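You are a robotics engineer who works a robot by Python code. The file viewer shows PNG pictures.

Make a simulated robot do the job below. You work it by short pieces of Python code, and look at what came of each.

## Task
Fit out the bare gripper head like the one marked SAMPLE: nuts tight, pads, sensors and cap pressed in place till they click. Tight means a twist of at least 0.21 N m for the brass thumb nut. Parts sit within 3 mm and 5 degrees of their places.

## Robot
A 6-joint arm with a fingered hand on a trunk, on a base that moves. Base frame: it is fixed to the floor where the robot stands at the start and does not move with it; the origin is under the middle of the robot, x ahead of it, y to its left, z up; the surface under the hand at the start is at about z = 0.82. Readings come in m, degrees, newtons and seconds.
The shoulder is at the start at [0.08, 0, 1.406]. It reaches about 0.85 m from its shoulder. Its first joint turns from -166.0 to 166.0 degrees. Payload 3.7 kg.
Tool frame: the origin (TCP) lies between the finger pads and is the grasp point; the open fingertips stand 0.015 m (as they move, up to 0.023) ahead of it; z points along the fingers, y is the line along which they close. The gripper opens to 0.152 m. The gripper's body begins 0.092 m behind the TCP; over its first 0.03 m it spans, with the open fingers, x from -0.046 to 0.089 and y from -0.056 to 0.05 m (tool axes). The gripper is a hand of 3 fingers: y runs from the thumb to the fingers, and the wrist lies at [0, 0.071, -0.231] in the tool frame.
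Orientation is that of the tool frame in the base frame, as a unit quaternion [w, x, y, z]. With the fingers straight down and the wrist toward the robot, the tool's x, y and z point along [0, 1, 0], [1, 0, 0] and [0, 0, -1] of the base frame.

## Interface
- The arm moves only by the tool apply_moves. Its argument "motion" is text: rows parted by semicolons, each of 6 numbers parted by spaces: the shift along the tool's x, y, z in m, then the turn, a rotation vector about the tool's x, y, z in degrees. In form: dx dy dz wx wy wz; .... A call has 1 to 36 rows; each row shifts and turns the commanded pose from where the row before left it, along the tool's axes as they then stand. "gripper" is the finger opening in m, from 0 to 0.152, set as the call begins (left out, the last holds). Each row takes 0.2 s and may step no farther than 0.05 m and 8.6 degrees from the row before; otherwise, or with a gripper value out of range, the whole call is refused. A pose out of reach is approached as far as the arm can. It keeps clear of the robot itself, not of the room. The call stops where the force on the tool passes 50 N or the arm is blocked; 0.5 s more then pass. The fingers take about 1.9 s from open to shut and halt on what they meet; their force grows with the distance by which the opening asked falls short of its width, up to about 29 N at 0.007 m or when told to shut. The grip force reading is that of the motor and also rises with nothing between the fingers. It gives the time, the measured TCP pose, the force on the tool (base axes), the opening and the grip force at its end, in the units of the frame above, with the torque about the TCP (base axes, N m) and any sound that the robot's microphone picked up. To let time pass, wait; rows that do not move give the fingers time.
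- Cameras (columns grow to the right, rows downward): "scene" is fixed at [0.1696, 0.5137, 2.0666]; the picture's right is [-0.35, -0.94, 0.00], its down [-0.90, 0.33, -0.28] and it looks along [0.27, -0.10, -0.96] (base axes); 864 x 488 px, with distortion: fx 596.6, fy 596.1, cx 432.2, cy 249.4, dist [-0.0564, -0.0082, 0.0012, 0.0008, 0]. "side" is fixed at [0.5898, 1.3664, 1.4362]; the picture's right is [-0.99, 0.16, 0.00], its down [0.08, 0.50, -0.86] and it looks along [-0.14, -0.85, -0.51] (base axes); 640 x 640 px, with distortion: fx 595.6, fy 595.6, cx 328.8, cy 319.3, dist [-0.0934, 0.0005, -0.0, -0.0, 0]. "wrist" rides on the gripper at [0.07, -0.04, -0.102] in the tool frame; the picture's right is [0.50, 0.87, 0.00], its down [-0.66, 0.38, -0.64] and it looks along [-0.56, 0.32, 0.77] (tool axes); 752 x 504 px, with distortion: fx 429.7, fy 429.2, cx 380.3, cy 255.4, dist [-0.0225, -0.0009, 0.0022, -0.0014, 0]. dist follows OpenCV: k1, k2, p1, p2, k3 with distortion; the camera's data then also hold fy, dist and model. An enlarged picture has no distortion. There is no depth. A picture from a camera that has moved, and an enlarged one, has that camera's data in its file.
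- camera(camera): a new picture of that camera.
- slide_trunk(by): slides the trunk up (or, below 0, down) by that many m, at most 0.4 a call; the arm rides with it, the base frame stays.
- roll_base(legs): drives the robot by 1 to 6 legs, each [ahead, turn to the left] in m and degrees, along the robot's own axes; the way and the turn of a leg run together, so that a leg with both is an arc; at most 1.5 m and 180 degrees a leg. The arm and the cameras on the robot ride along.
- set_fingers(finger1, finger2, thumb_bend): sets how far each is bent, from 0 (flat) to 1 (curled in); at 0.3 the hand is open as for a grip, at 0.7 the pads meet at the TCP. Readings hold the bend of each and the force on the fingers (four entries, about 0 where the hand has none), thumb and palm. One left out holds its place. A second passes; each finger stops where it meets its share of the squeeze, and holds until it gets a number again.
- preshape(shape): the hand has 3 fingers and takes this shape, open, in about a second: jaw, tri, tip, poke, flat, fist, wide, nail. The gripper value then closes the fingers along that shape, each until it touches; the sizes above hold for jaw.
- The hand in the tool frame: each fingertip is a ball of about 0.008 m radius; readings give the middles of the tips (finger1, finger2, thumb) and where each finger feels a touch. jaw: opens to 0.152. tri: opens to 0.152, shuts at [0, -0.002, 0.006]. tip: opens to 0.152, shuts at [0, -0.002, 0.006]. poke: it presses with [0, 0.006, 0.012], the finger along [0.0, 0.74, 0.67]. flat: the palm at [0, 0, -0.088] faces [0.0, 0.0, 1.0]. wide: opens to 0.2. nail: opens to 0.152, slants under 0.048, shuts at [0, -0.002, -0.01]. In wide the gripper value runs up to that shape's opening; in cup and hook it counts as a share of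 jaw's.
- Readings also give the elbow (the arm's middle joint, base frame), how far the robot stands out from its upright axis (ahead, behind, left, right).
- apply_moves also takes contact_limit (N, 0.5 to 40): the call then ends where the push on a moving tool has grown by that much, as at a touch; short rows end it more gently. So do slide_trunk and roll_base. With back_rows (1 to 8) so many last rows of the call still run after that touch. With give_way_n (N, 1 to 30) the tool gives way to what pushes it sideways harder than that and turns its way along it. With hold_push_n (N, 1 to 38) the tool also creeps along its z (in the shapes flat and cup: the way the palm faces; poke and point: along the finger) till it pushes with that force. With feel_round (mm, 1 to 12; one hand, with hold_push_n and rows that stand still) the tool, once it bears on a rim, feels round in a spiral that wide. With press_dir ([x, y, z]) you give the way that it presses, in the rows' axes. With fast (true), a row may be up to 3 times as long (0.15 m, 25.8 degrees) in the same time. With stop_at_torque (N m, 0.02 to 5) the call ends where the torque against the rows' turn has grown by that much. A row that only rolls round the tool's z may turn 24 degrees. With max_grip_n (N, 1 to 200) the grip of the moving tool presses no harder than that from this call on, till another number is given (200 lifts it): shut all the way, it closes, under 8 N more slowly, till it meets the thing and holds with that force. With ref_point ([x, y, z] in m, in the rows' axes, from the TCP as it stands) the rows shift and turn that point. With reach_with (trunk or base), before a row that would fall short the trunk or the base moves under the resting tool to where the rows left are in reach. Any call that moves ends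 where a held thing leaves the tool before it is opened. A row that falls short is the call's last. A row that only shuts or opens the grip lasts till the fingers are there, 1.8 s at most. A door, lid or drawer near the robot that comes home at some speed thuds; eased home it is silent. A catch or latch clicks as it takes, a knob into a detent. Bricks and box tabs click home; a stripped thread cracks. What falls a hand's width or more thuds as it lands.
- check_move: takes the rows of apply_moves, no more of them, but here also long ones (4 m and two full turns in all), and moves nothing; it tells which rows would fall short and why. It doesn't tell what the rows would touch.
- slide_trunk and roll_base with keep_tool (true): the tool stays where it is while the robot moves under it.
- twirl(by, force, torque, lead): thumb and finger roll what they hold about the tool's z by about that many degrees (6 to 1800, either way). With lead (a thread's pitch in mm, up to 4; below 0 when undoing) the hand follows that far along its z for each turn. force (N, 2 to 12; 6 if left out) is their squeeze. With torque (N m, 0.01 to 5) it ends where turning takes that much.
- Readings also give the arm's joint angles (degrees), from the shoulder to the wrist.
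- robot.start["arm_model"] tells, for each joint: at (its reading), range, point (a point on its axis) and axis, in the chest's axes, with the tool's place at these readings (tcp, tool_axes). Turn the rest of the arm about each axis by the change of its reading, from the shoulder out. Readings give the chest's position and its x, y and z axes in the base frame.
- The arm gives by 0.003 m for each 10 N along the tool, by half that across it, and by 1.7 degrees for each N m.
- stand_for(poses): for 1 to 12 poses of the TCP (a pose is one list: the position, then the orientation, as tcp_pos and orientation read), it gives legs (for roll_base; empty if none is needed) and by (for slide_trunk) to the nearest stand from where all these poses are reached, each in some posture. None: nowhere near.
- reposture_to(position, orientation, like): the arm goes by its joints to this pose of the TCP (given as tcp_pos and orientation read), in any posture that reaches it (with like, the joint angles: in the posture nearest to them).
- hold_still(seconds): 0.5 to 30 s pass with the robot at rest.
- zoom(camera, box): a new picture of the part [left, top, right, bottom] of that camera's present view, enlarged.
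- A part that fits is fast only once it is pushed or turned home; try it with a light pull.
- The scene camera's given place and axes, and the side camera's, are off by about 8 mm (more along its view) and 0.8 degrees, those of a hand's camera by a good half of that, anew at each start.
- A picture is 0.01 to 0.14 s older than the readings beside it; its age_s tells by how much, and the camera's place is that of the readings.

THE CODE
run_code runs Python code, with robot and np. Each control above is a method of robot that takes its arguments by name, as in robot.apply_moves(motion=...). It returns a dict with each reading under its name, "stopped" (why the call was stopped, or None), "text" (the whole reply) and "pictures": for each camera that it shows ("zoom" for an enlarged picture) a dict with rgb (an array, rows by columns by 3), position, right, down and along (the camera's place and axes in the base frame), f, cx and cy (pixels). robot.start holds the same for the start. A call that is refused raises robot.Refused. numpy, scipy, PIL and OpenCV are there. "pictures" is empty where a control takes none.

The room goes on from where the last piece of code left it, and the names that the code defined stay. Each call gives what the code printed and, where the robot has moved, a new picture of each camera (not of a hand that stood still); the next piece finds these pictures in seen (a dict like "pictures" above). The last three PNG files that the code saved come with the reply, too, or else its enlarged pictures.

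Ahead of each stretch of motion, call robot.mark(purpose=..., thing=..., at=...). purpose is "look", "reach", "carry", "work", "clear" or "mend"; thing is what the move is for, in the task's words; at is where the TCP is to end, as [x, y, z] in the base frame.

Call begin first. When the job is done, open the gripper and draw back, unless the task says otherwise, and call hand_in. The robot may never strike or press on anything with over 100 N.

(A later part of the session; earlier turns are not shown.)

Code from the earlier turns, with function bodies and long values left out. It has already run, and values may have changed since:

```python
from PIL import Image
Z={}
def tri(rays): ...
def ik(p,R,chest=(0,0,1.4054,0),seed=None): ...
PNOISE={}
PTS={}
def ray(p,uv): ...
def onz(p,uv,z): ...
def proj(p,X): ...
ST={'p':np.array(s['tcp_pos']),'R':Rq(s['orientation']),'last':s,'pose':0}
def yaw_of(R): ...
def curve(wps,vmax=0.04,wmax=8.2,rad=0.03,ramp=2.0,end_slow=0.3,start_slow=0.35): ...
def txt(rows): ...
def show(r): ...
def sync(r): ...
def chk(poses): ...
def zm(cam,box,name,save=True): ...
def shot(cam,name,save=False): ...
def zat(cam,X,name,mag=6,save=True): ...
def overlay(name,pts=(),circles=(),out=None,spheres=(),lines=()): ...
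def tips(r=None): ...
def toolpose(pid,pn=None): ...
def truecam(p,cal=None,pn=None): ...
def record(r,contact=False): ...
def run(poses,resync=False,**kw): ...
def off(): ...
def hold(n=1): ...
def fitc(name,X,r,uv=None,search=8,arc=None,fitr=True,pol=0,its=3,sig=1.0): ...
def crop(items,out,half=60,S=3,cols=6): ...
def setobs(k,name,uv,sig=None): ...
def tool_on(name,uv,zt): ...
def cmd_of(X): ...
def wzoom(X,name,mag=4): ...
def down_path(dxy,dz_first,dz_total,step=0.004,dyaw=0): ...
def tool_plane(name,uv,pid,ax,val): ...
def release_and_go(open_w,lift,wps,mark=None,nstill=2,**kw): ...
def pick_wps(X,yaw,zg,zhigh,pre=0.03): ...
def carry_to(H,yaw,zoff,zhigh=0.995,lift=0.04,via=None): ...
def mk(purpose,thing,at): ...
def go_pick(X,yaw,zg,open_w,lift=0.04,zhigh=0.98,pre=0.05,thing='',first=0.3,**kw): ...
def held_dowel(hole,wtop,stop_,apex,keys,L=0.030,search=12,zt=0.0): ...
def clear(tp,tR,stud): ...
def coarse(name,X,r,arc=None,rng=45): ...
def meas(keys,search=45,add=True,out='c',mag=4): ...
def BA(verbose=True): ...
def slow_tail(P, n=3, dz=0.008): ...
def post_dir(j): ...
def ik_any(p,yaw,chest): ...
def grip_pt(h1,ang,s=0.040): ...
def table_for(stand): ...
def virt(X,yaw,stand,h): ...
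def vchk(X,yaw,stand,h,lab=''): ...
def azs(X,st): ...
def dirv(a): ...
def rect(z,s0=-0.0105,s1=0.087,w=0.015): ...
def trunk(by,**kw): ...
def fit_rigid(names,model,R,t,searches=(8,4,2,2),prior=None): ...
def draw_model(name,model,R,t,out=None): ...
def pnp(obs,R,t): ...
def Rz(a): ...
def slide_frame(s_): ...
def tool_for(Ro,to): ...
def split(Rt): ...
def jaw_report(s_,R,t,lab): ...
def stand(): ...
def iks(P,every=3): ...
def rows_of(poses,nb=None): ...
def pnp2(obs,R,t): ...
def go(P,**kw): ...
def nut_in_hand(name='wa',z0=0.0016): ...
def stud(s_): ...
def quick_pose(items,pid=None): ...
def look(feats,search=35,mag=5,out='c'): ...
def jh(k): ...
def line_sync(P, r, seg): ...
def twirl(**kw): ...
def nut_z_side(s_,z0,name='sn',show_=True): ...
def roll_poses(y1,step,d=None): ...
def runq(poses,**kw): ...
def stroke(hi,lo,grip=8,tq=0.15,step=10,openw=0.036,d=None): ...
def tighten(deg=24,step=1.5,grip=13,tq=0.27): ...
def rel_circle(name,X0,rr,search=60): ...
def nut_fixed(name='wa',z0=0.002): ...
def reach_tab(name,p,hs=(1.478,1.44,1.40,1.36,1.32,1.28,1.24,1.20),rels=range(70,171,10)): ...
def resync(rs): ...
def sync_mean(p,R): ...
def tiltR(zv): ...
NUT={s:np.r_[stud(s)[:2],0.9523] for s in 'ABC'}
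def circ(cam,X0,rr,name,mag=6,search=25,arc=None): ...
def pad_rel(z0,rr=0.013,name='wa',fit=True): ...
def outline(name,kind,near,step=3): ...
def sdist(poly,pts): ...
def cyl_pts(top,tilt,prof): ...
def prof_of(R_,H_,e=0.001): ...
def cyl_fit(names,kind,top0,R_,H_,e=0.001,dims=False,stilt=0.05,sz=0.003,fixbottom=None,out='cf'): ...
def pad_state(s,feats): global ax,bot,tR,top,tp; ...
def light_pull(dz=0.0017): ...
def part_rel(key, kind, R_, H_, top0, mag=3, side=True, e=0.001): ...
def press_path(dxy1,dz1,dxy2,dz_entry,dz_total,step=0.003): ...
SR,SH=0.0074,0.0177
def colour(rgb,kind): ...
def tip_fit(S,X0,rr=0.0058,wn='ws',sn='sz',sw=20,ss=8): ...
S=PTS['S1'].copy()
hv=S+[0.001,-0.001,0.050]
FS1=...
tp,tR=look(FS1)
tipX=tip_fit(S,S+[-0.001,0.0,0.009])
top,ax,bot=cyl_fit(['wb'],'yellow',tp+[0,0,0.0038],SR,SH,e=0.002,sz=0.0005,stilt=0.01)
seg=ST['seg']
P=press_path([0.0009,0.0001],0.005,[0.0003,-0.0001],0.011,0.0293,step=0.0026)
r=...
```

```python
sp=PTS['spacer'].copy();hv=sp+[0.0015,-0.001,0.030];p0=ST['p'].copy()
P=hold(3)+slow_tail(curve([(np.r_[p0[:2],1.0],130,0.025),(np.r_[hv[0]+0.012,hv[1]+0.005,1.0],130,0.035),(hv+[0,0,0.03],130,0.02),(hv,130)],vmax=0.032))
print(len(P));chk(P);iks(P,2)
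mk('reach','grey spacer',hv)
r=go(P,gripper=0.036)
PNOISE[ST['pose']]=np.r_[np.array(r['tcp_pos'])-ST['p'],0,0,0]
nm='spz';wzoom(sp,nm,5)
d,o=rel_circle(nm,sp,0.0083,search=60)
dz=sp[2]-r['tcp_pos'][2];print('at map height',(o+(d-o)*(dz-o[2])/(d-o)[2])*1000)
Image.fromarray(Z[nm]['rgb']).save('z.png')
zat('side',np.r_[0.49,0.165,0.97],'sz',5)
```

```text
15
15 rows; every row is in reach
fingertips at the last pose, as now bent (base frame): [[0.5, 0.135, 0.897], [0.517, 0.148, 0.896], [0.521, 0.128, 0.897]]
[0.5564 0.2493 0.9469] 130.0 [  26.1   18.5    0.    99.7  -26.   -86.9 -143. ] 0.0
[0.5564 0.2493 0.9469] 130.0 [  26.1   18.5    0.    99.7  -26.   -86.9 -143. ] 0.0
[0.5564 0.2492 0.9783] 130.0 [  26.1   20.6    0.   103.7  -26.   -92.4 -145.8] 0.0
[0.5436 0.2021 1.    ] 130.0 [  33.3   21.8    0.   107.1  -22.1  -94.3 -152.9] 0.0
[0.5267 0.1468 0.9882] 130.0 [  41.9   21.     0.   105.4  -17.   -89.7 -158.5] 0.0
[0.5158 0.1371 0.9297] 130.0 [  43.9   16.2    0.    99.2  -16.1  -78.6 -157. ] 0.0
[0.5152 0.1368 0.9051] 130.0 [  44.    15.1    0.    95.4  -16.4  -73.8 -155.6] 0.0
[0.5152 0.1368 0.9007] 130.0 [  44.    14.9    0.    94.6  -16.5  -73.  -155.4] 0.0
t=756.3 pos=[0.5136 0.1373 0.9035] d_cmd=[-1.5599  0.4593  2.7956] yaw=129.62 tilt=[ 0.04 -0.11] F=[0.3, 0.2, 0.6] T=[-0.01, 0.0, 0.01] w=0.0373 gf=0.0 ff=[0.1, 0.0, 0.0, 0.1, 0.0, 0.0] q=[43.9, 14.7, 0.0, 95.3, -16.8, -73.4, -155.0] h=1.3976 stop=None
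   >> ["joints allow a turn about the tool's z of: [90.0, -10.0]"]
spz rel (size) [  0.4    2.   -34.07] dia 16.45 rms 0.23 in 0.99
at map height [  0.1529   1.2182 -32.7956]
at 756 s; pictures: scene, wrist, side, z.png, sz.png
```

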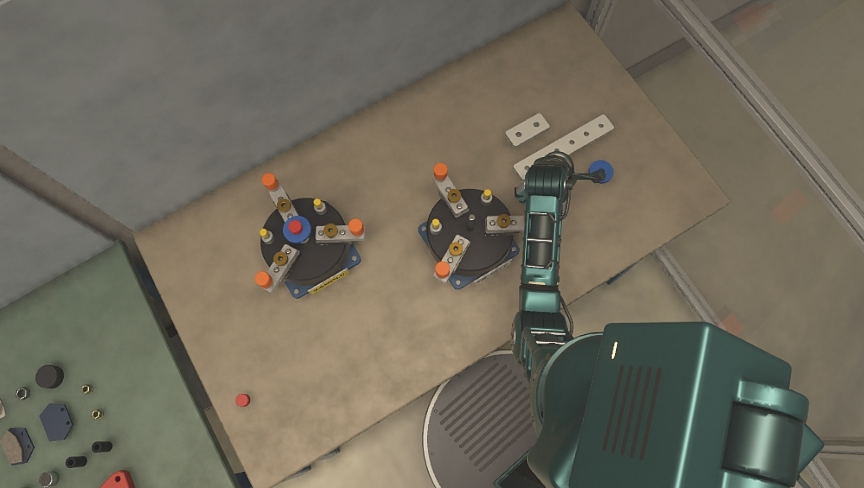

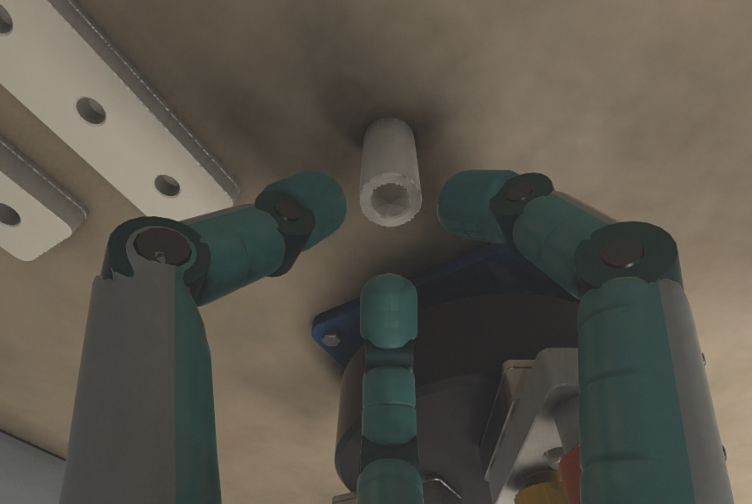

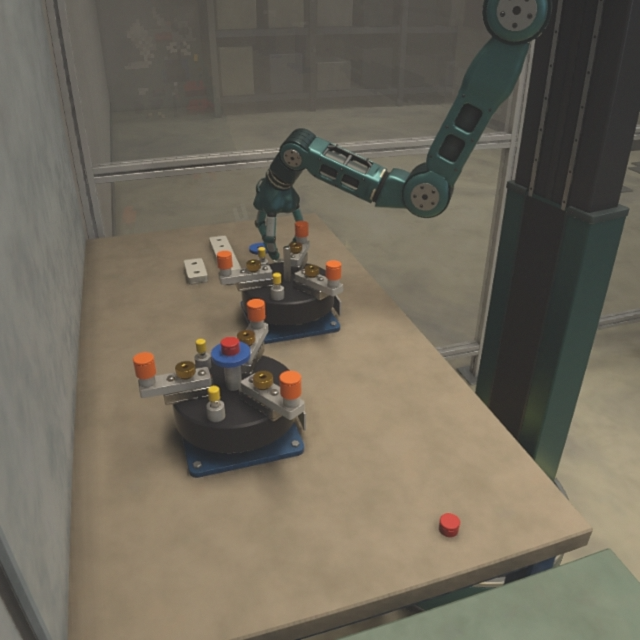

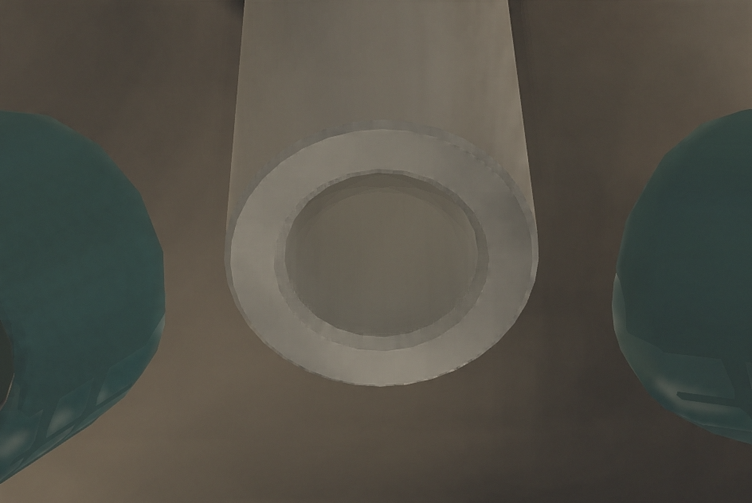

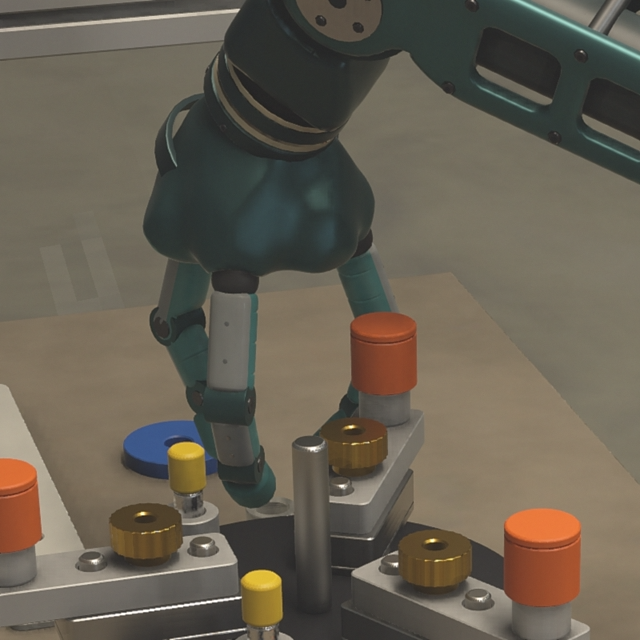

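```python
P=down_path([0.0002,0.0011],0.012,0.0338,step=0.005)
r=go(P,contact_limit=3)
assert not r['stopped']
PNOISE[ST['pose']]=np.r_[np.array(r['tcp_pos'])-ST['p'],0,0,0]
zm('wrist',[300,190,488,316],'wa',False)
tp,tR=toolpose(ST['pose'])
d,o=rel_circle('wa',tp+[0,0,0.001],0.00825,search=45)
dz=sp[2]-r['tcp_pos'][2];d2=(o+(d-o)*(dz-o[2])/(d-o)[2]);print('at map height',d2*1000)
rel=(d+d2)/2
assert np.linalg.norm(rel[:2])<0.003
p0=ST['p'].copy();dd=np.r_[rel[:2],0]
P=[(p0+dd*min(1,(i+1)/2),ST['yaw']) for i in range(7)]
r=run(P,gripper=0.0,max_grip_n=14)
zm('wrist',[278,150,504,302],'wb')
zat('side',np.r_[0.49,0.165,0.97],'sz',5)
```

```text
t=758.4 pos=[0.5144 0.1377 0.8679] d_cmd=[-0.9599 -0.2407  0.9956] yaw=129.62 tilt=[ 0.04 -0.11] F=[-0.3, -0.6, -0.7] T=[-0.01, -0.02, -0.02] w=0.0373 gf=0.1 ff=[0.0, 0.1, 0.0, 0.1, 0.0, 0.1] q=[43.7, 13.8, 0.0, 89.2, -17.7, -66.8, -152.6] h=1.3975 stop=None
   >> ["joints allow a turn about the tool's z of: [110.0, -10.0]"]
wa rel (size) [0.7  0.83 0.13] dia 16.36 rms 0.49 in 0.88
at map height [ 0.0052 -1.3306  2.8044]
t=760.8 pos=[0.5149 0.1382 0.869 ] d_cmd=[-0.8143  0.5108  2.0956] yaw=129.62 tilt=[ 0.04 -0.11] F=[-0.4, 0.1, -1.1] T=[-0.02, -0.04, 0.02] w=0.0226 gf=13.9 ff=[11.2, 11.2, 0.0, 0.1, 10.9, 0.1] q=[43.8, 13.9, 0.0, 88.9, -17.7, -66.6, -152.6] h=1.3975 stop=None
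   >> ['mean force: [0.03, -0.08, 0.22]', 'touch: [[0.0112, 0.0055, 0.0052], [-0.0084, 0.0054, 0.0052], [0.0011, -0.0119, 0.0045]]', "joints allow a turn about the tool's z of: [110.0, -10.0]"]
at 761 s; pictures: scene, wrist, side, wb.png, sz.png
```

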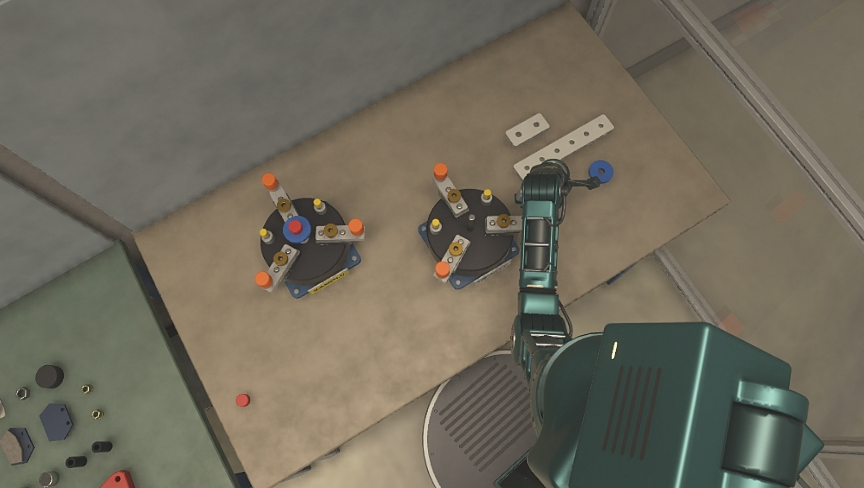

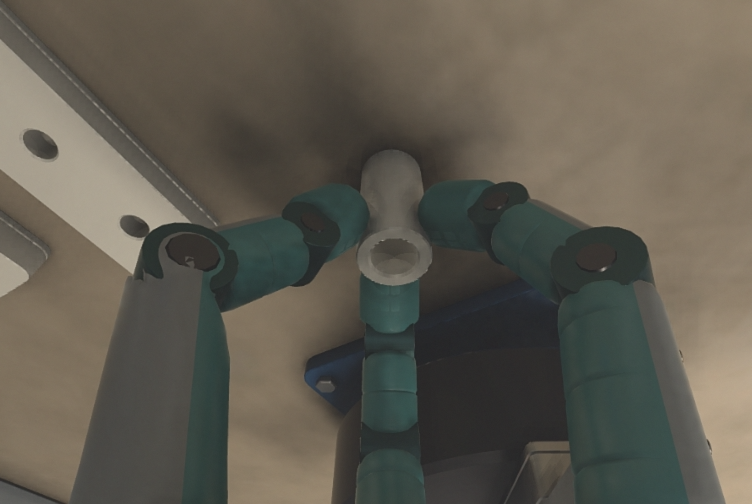

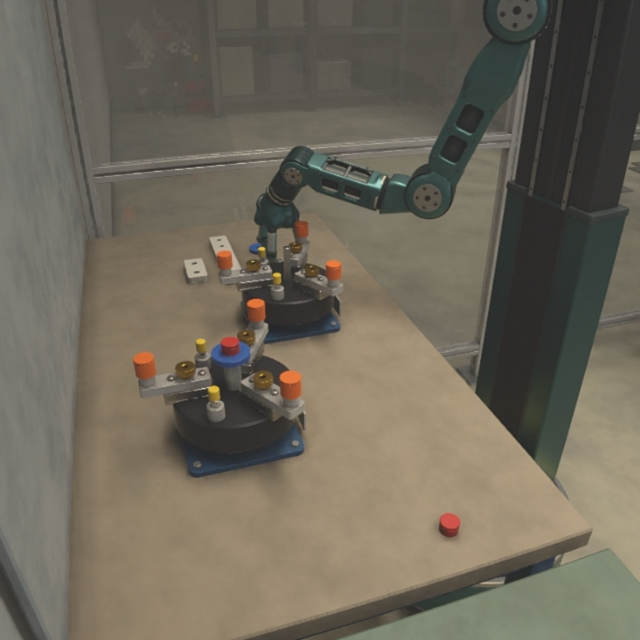

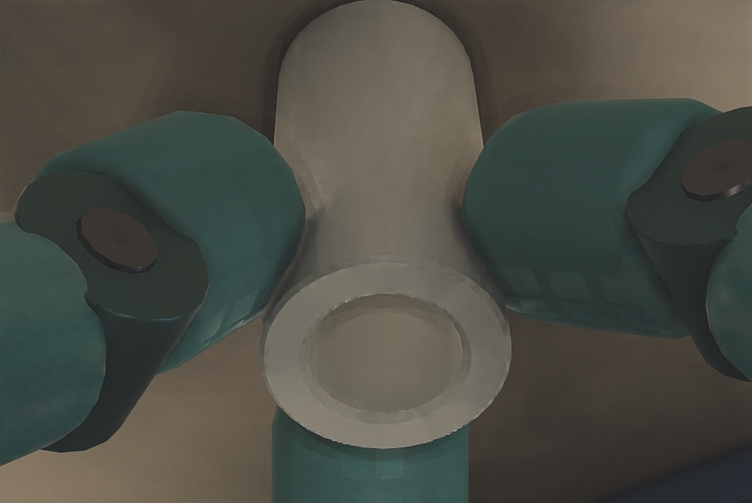

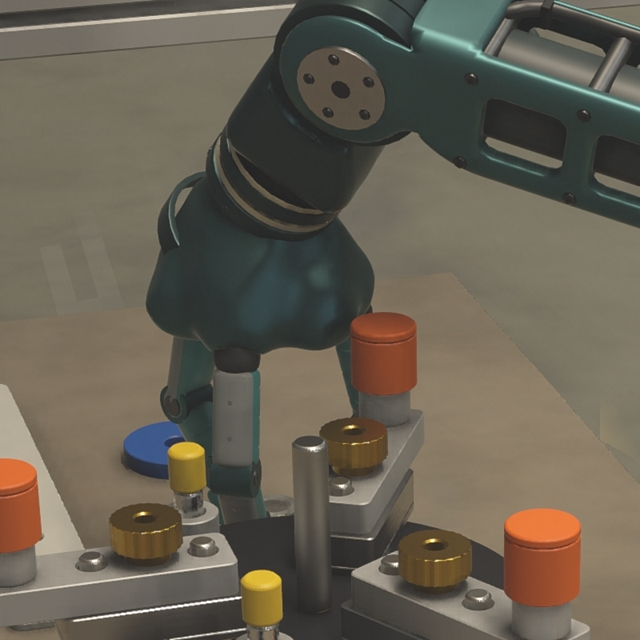

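```python
po=PTS['post'].copy();hv=po+[0.001,-0.001,0.0555];p0=ST['p'].copy()
P=slow_tail(curve([(np.r_[p0[:2],1.035],130,0.035),(np.r_[0.512,0.24,1.045],131,0.03),(np.r_[hv[:2],1.044],132,0.012),(hv,132)],vmax=0.034),n=4,dz=0.008)
print(len(P));chk(P);iks(P,2)
mk('carry','grey spacer',hv)
r=go(P)
zm('wrist',[278,130,504,282],'wb');zat('side',po+[0,0,0.025],'sz',6)
```

```text
16
16 rows; every row is in reach
fingertips at the last pose, as now bent (base frame): [[0.49, 0.301, 1.027], [0.513, 0.321, 1.027], [0.519, 0.293, 1.027]]
[0.5157 0.1377 0.8786] 130.0 [  44.    14.3    0.    90.7  -17.   -68.6 -153.9] 0.0
[0.5157 0.1377 0.9348] 130.0 [  44.    16.5    0.   100.   -16.1  -79.6 -157.3] 0.0
[0.5157 0.1378 1.0018] 130.0 [  44.    21.3    0.   108.4  -15.8  -92.4 -161. ] 0.0
[0.5141 0.183  1.0394] 130.4 [  37.6   22.5    0.   116.4  -19.8 -102.5 -159.8] 0.0
[0.5116 0.2498 1.0445] 131.2 [  27.3   20.8    0.   121.1  -26.  -107.5 -155.1] 0.0
[0.5093 0.3039 1.0402] 132.0 [  18.3   19.4    0.   122.2  -30.9 -109.7 -150.3] 0.0
[0.5092 0.3047 1.0355] 132.0 [  18.2   18.9    0.   121.8  -30.8 -109.  -149.7] 0.0
[0.5092 0.3047 1.0313] 132.0 [  18.2   18.4    0.   121.5  -30.6 -108.2 -149.2] 0.0
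[0.5092 0.3047 1.0303] 132.0 [  18.2   18.2    0.   121.4  -30.6 -108.  -149.1] 0.0
t=764.5 pos=[0.507  0.3059 1.0323] d_cmd=[-2.2456  1.1842  1.9881] yaw=131.73 tilt=[0.03 0.26] F=[-0.3, -0.3, -0.1] T=[0.01, -0.01, -0.01] w=0.0225 gf=14.0 ff=[11.7, 10.8, 0.0, 0.0, 11.2, 0.0] q=[18.0, 18.4, 0.0, 121.6, -30.8, -108.6, -148.8] h=1.3975 stop=None
   >> ['touch: [[0.0123, 0.006, 0.0051], [-0.0091, 0.006, 0.0055], [0.0015, -0.0115, 0.005]]', "joints allow a turn about the tool's z of: [20.0, -30.0]"]
at 764 s; pictures: scene, wrist, side, wb.png, sz.png
```

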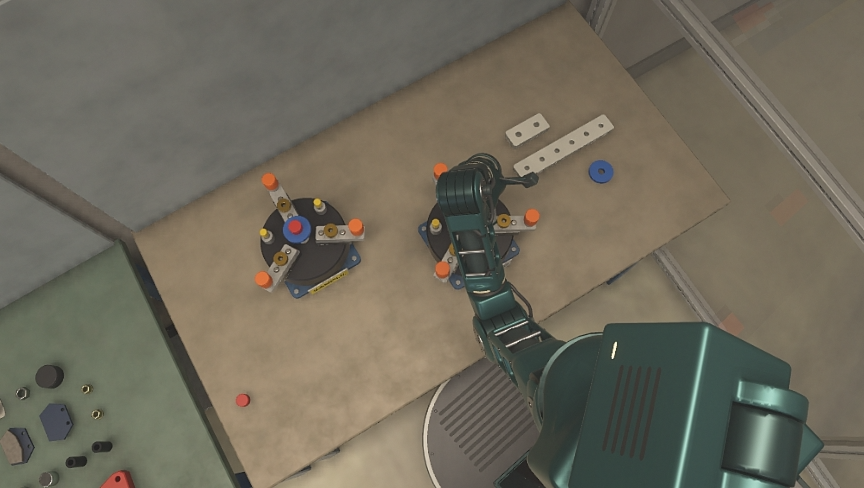

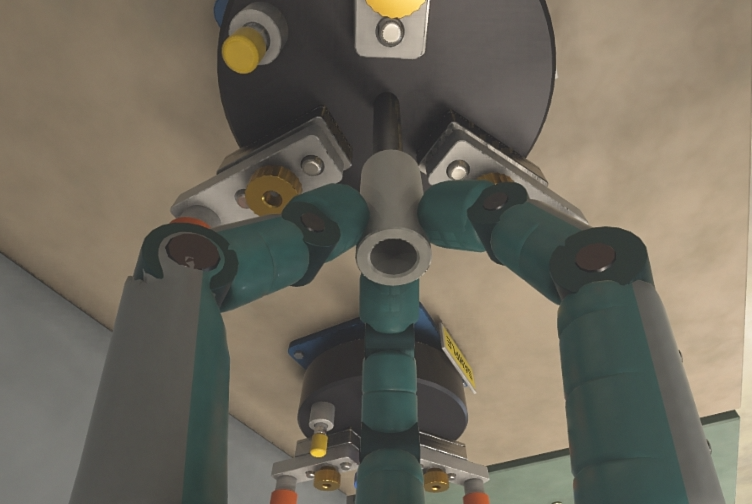

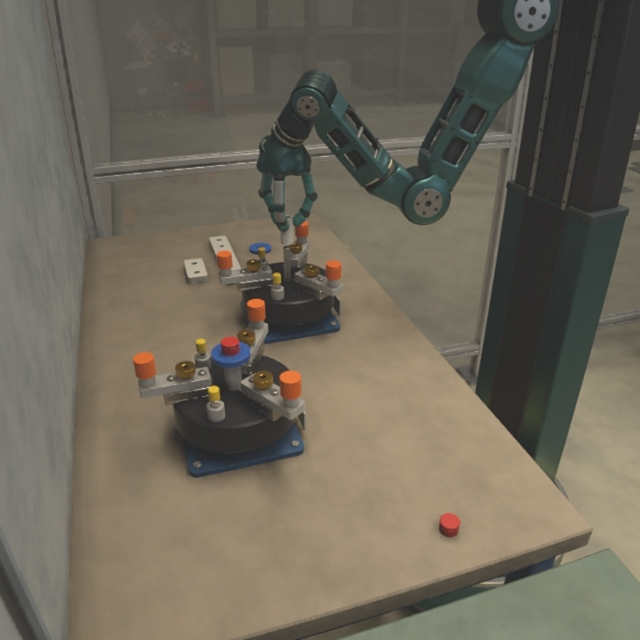

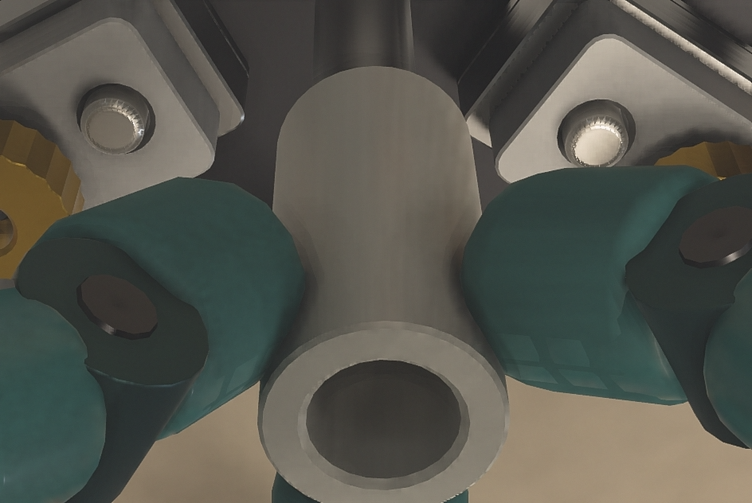

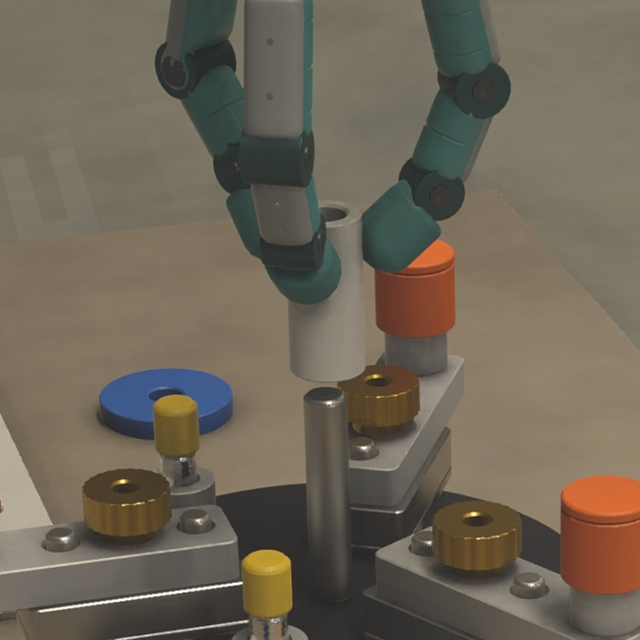

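```python
FP=[('nutA',NUT['A'],0.00513,None,0.3),('Ain',jh('A_in'),0.00628,[(170,10)],0.3),('Cin',jh('C_in'),0.00628,[(170,10)],0.3),('Bin',jh('B_in'),0.00628,None,0.3)]
PNOISE[ST['pose']]=np.r_[np.array(r['tcp_pos'])-ST['p'],0,0,0]
tp,tR=look(FP);print(tp,np.degrees(tR[:2,2]))
def two_view(X0,specs,ref,lab):
    it=[];rs=[]
    for n,rr,arc,rng in specs:
        uv=coarse(n,X0,rr,arc,rng);X,r_,uv,e,fr=fitc(n,X0,rr,uv=uv,search=3,arc=arc,its=2,fitr=arc is None);print('  ',n,((X-ref)*1000).round(2),round(r_*2000,2),round(fr,2))
        rs.append(ray(n,uv));it.append((n,X,r_,n))
    X,res=tri(rs);print(lab,((X-ref)*1000).round(2),np.round(res,5));return X,it
zm('wrist',[300,140,488,266],'ws',False)
B_,it1=two_view(po+[-0.001,0,0.008],[('ws',0.0118,[(185,355)],20),('sz',0.0118,[(0,180)],8)],po,'bottom - post')
zm('wrist',[300,190,488,316],'wa',False)
T_,it2=two_view(tp+[0,0,0.001],[('wa',0.00825,None,30),('sz',0.0114,[(240,30)],8)],po,'top - post')
X,r_,uv,e,fr=fitc('sz',po,0.0058,search=3);print('post in side',(X-po)*1000,r_*2000)
crop(it1+it2+[('sz',X,r_,'post')],'c2');print(np.linalg.norm(T_-B_),np.degrees((T_-B_)[:2]/0.051))
```

```text
nutA d [-0.96  0.28  0.  ] dia 10.34 in 1.0
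Ain d [-0.54  0.69  0.  ] dia 12.56 in 1.0
Cin d [-1.45  0.22  0.  ] dia 12.56 in 1.0
Bin d [ 0.18 -0.15  0.  ] dia 12.57 in 0.97
dev [-1.44  0.93  1.55] [ 0.13 -0.02 -0.25] res [-0.4  1.   0.2 -1.  -1.6  0.2  2.8 -0.1]
[0.5078 0.3056 1.0319] [0.0202 0.1285]
   ws [-1.28 -0.34  8.  ] 23.6 0.79
   sz [-1.45 -3.56  8.  ] 23.6 0.95
bottom - post [-1.35 -0.95  9.1 ] [0.0001 0.0001]
   wa [-0.94  1.2  58.05] 16.62 0.87
   sz [ 2.48 -5.43 58.05] 22.8 0.74
top - post [ 0.8  -0.18 59.67] [0.0021 0.0021]
post in side [ 0.1769 -1.1125  0.    ] 11.207426213053946
0.05062469742890583 [2.4132 0.8644]
at 764 s; pictures: c.png, c2.png
```

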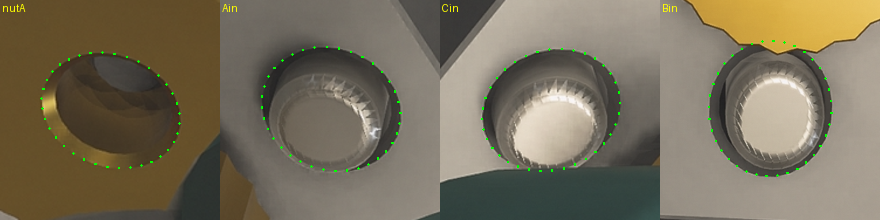

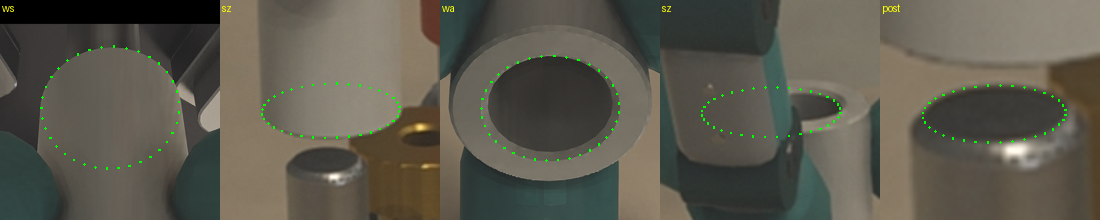

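```python
seg=ST['seg']
p0=ST['p'].copy();zs=[0.002,0.004,0.006,0.008,0.0105,0.013,0.016,0.02]+list(np.arange(0.025,0.0751,0.005))+[0.078,0.080,0.0817]
P=[(p0+np.r_[np.array([0.0013,0.0007])*min(1,z/0.006)+np.array([0,-0.0004])*np.clip((z-0.012)/0.02,0,1),-z],ST['yaw']) for z in zs]
chk(P)
mk('carry','grey spacer',np.r_[po[:2],0.953])
r=run(P,contact_limit=5)
if r['stopped']: line_sync(P,r,seg);record(r)
zat('side',po+[0,0,-0.025],'sz',6)
```

```text
22 rows; every row is in reach
fingertips at the last pose, as now bent (base frame): [[0.492, 0.302, 0.945], [0.515, 0.321, 0.945], [0.521, 0.293, 0.945]]
t=769.4 pos=[0.5085 0.3056 0.9506] d_cmd=[-2.0456  0.5842  1.9881] yaw=131.73 tilt=[0.03 0.26] F=[-0.6, 0.5, 1.0] T=[-0.03, 0.03, 0.02] w=0.0231 gf=13.6 ff=[13.1, 11.2, 0.0, 0.0, 12.1, 0.0] q=[17.9, 10.9, 0.0, 111.9, -29.1, -93.7, -140.1] h=1.3975 stop=None
   >> ['touch: [[0.0124, 0.0064, 0.0042], [-0.0089, 0.0066, 0.0052], [0.001, -0.0121, 0.0046]]', "joints allow a turn about the tool's z of: [40.0, -30.0]"]
at 769 s; pictures: scene, wrist, side, sz.png
```

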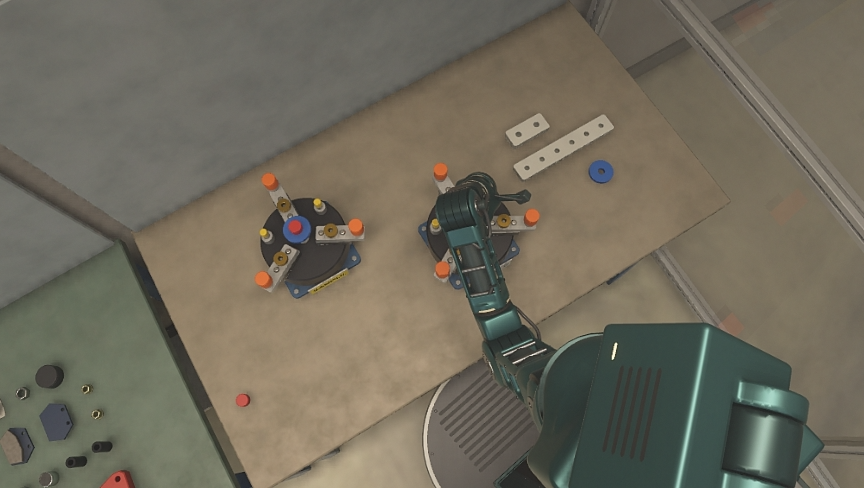

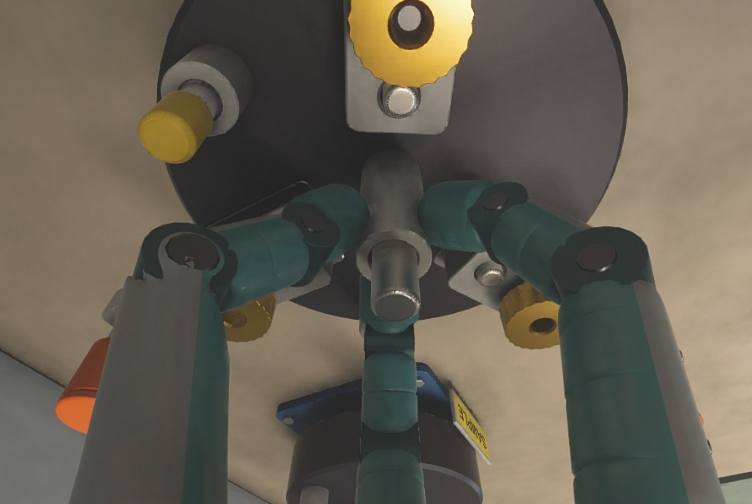

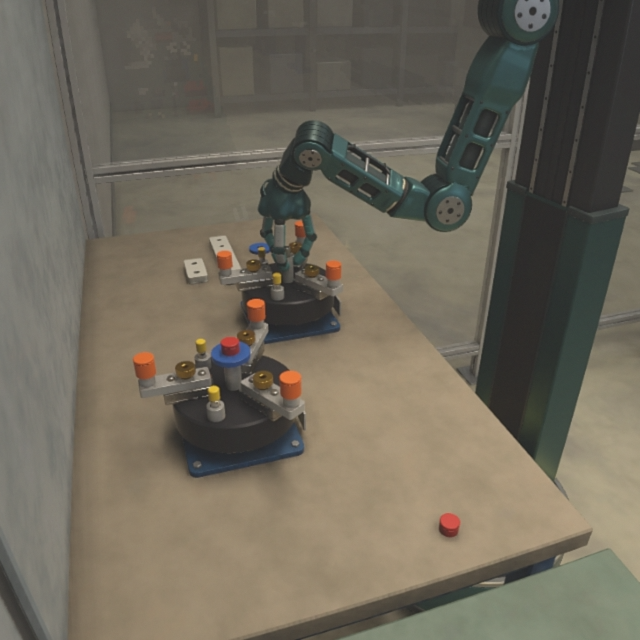

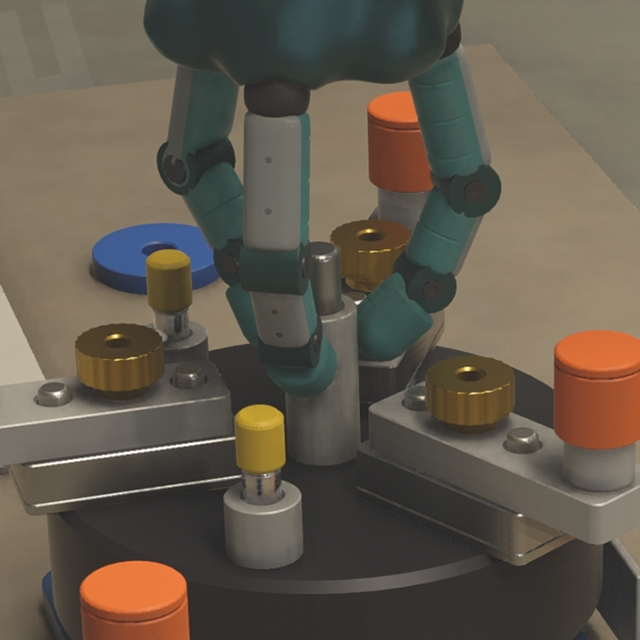

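```python
zat('side',PTS['disc'],'a1',6,False);zat('scene',PTS['disc'],'a2',6,False)
dt,_,_=cyl_fit(['a1','a2'],'blue',PTS['disc']+[0,0,0.0005],0.027,0.010,e=0.0008,dims=True,stilt=1e-4,out='cal')
X0=np.r_[PTS['sm_cap'][:2],0.964]
zat('side',X0,'a1',6,False);zat('scene',X0,'a2',6,False)
cyl_fit(['a1','a2'],'blue',X0,0.027,0.010,e=0.0008,dims=True,stilt=1e-4,out='cal2')
X0=PTS['sm_cap']+[0,0,0.001]
cyl_fit(['a1','a2'],'red',X0,0.01292,0.0171,dims=True,stilt=1e-4,out='cal3')
p=shot('scene','_s')
for uv in [(514,165),(524,180),(613,127),(604,115)]: print(onz(p,np.array(uv,float),0.835))
hv=np.r_[dt[:2],0.862];drop=0.048;p0=ST['p'].copy()
P=hold(3)+curve([(np.r_[p0[:2],1.008],131,0.014),(np.r_[0.535,0.12,1.005],124,0.06),(hv+[0,0,drop],118)],vmax=0.04)
print(len(P));chk(P);iks(P,2)
c=stand();print(ik_any(np.r_[dt[:2],0.834],118,(c[0],c[1],c[2]-drop,c[3])))
for y in (130,135,140): print(ik_any(np.r_[po[:2],1.008],y,(c[0],c[1],c[2]-drop,c[3])))
```

```text
a1 inliers 53 of 100
   a2 inliers 118 of 132
top [ 0.549  -0.0424  0.8284] axis tilt [-0. -0.] R,H 27.9 9.14
   a1 inliers 144 of 176
   a2 inliers 139 of 157
top [0.6178 0.6392 0.9645] axis tilt [ 0. -0.] R,H 27.95 9.11
   a1 inliers 97 of 119
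   a2 inliers 79 of 80
top [0.6178 0.6392 0.9815] axis tilt [-0. -0.] R,H 12.91 17.1
[0.6335 0.1413 0.835 ]
[0.591  0.1351 0.835 ]
[ 0.6381 -0.115   0.835 ]
[ 0.6743 -0.1093  0.835 ]
16
16 rows; every row is in reach
fingertips at the last pose, as now bent (base frame): [[0.528, -0.041, 0.906], [0.555, -0.028, 0.906], [0.554, -0.057, 0.906]]
[0.5105 0.305  0.9486] 132.0 [  18.1   10.8    0.   111.6  -29.   -93.  -140.4] 0.0
[0.5105 0.305  0.9486] 132.0 [  18.1   10.8    0.   111.6  -29.   -93.  -140.4] 0.0
[0.5105 0.305  0.9885] 131.3 [  18.    14.1    0.   116.5  -29.9 -100.6 -144. ] 0.0
[0.5189 0.242  1.007 ] 128.6 [  28.    18.1    0.   115.1  -26.1 -100.3 -150. ] 0.0
[0.529  0.1649 1.0053] 125.7 [  38.7   22.3    0.   107.6  -21.5  -94.9 -154.1] 0.0
[0.5374 0.0904 0.9862] 122.9 [  47.5   26.7    0.    95.2  -18.   -85.8 -155.9] 0.0
[0.5434 0.0229 0.9482] 120.4 [  54.1   31.6    0.    77.7  -16.2  -72.7 -155.8] 0.0
[ 0.5481 -0.0323  0.9159] 118.4 [  58.7   38.9    0.    57.1  -16.3  -59.2 -154.3] 0.0
[ 0.549  -0.0424  0.91  ] 118.0 [  59.4   40.8    0.    52.1  -16.6  -56.1 -153.7] 0.0
(array([  59.4055,   42.0381,    0.    ,   43.5827,  -18.2379,  -49.1391, -150.936 ]), np.float64(2.8142680137164894e-13), np.float64(160.96586416603327))
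(array([  17.7419,   21.581 ,    0.    ,  123.1925,  -33.0577, -113.2016, -150.6785]), np.float64(2.7553544579931907e-13), np.float64(136.9328254224451))
(array([  18.4408,   21.0251,    0.    ,  124.2359,  -29.6509, -111.9171, -153.9727]), np.float64(1.7162768567185567e-13), np.float64(141.9328254224451))
(array([  19.2254,   20.5225,    0.    ,  125.1751,  -26.0949, -110.7697, -157.3013]), np.float64(4.3249803070072006e-13), np.float64(146.9328254224451))
at 769 s; pictures: scene, wrist, side, cal.png, cal2.png, cal3.png
```

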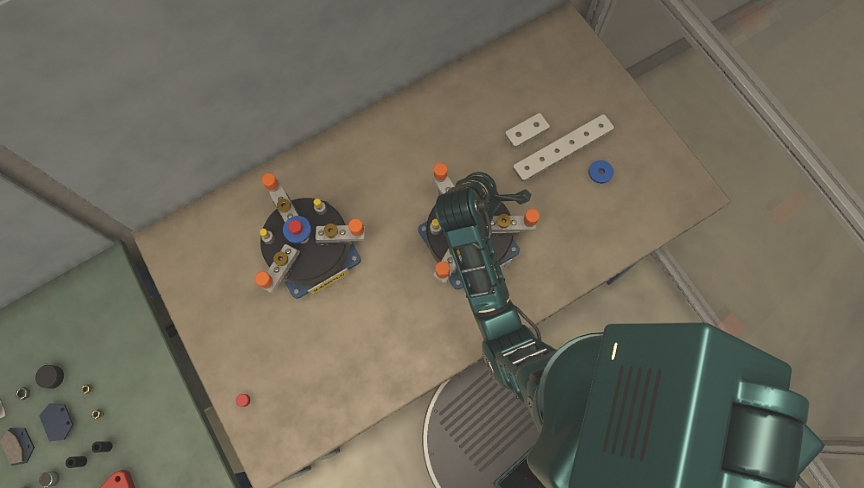

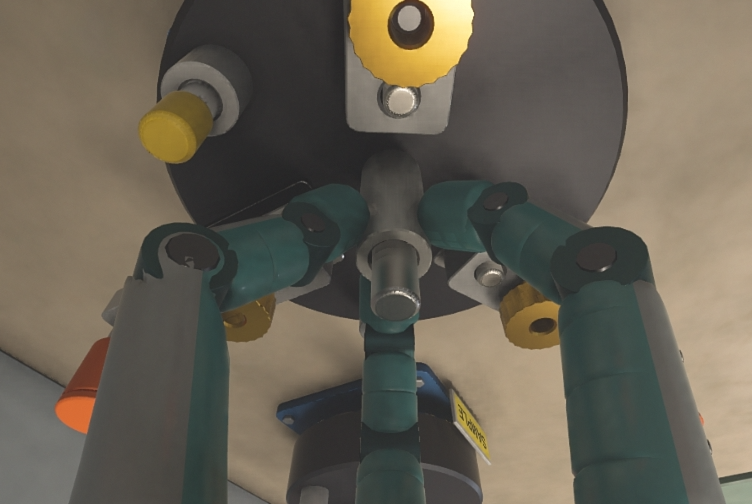

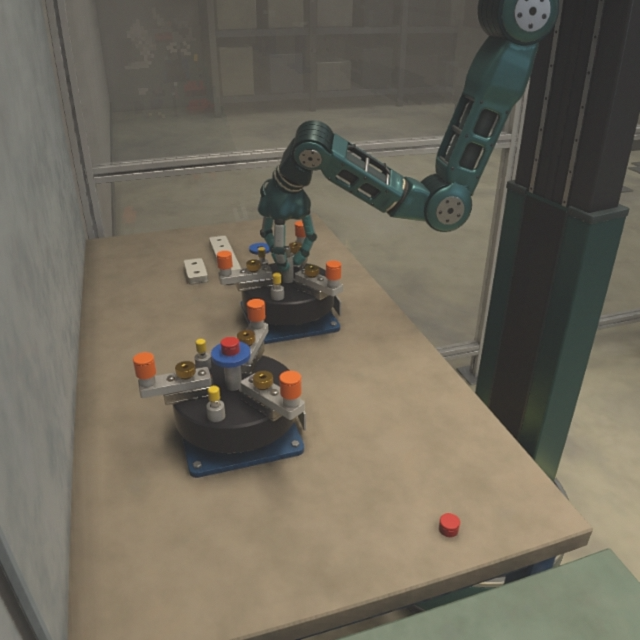

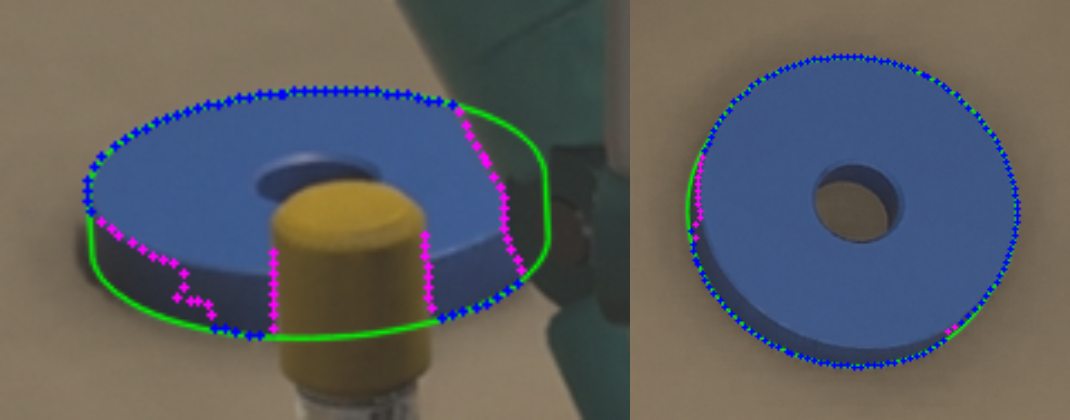

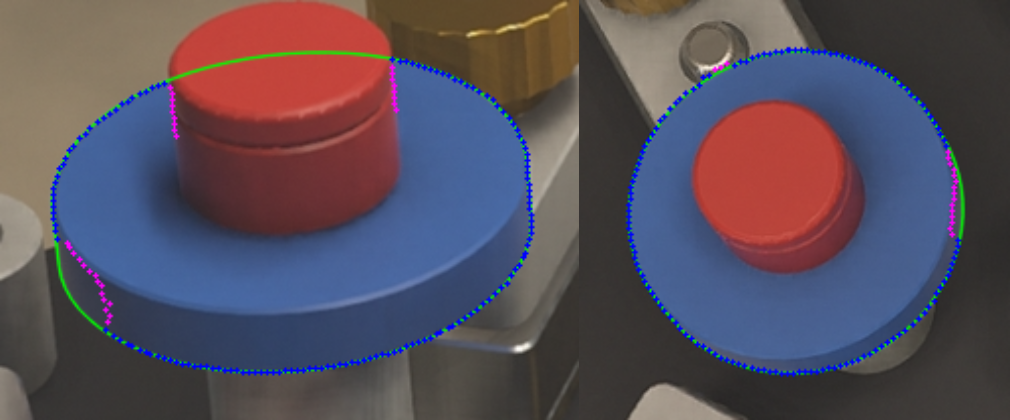

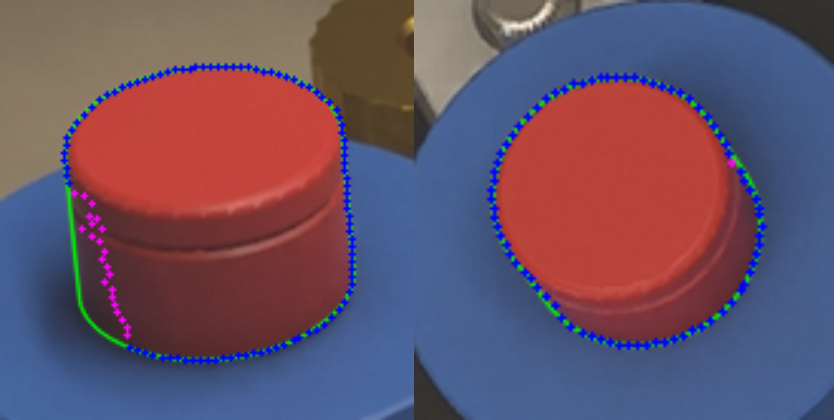

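```python
DR,DH=0.02793,0.0091
hv=np.r_[dt[:2]+[0.002,0],0.860]
P=hold(3)+curve([(np.r_[p0[:2],1.006],131,0.014),(np.r_[0.535,0.12,1.003],124,0.06),(hv+[0,0,drop],118)],vmax=0.04)
mk('reach','blue disc',hv)
r=go(P,gripper=0.052)
r=trunk(-drop)
rel=part_rel('disc','blue',DR,DH,dt,mag=2,e=0.0008)
it=[];circ('side',np.r_[po[:2],0.955],0.0114,'spt',search=10,arc=[(330,210)]);crop(it,'c')
zat('side',po+[0,0,-0.025],'sz',6,False);overlay('sz',circles=[(np.r_[po[:2],0.9554],0.0114)])
Image.open('sz_o.png').crop((440,440,840,840)).resize((800,800),Image.BICUBIC).save('sz_o.png')
```

```text
t=774.2 pos=[ 0.5482 -0.0443  0.9093] d_cmd=[-2.7674 -1.9158  1.3   ] yaw=118.02 tilt=[ 0.28 -0.17] F=[0.5, 0.1, -0.1] T=[0.02, 0.01, 0.0] w=0.0521 gf=0.0 ff=[0.0, 0.0, 0.0, 0.1, 0.0, 0.1] q=[59.5, 40.8, 0.0, 52.0, -16.6, -55.7, -153.5] h=1.3975 stop=None
   >> ["joints allow a turn about the tool's z of: [40.0, -10.0]"]
t=775.4 pos=[ 0.5488 -0.0443  0.8615] d_cmd=[-2.1674 -1.9158 -1.1   ] yaw=118.02 tilt=[ 0.31 -0.28] F=[0.1, -0.3, -0.6] T=[-0.03, -0.03, 0.04] w=0.0521 gf=0.0 ff=[0.0, 0.0, 0.0, 0.1, 0.1, 0.0] q=[59.4, 40.9, 0.0, 51.3, -16.8, -55.1, -153.3] h=1.3521 stop=None
   wb inliers 187 of 264
top [ 0.5508 -0.0406  0.8272] axis tilt [0. 0.] R,H 27.93 9.1
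rel [ -0.14   1.81 -34.66]
spt d [0.45 0.74 0.  ] dia 22.8 in 0.72
at 775 s; pictures: scene, wrist, side, cf.png, c.png, sz_o.png
```

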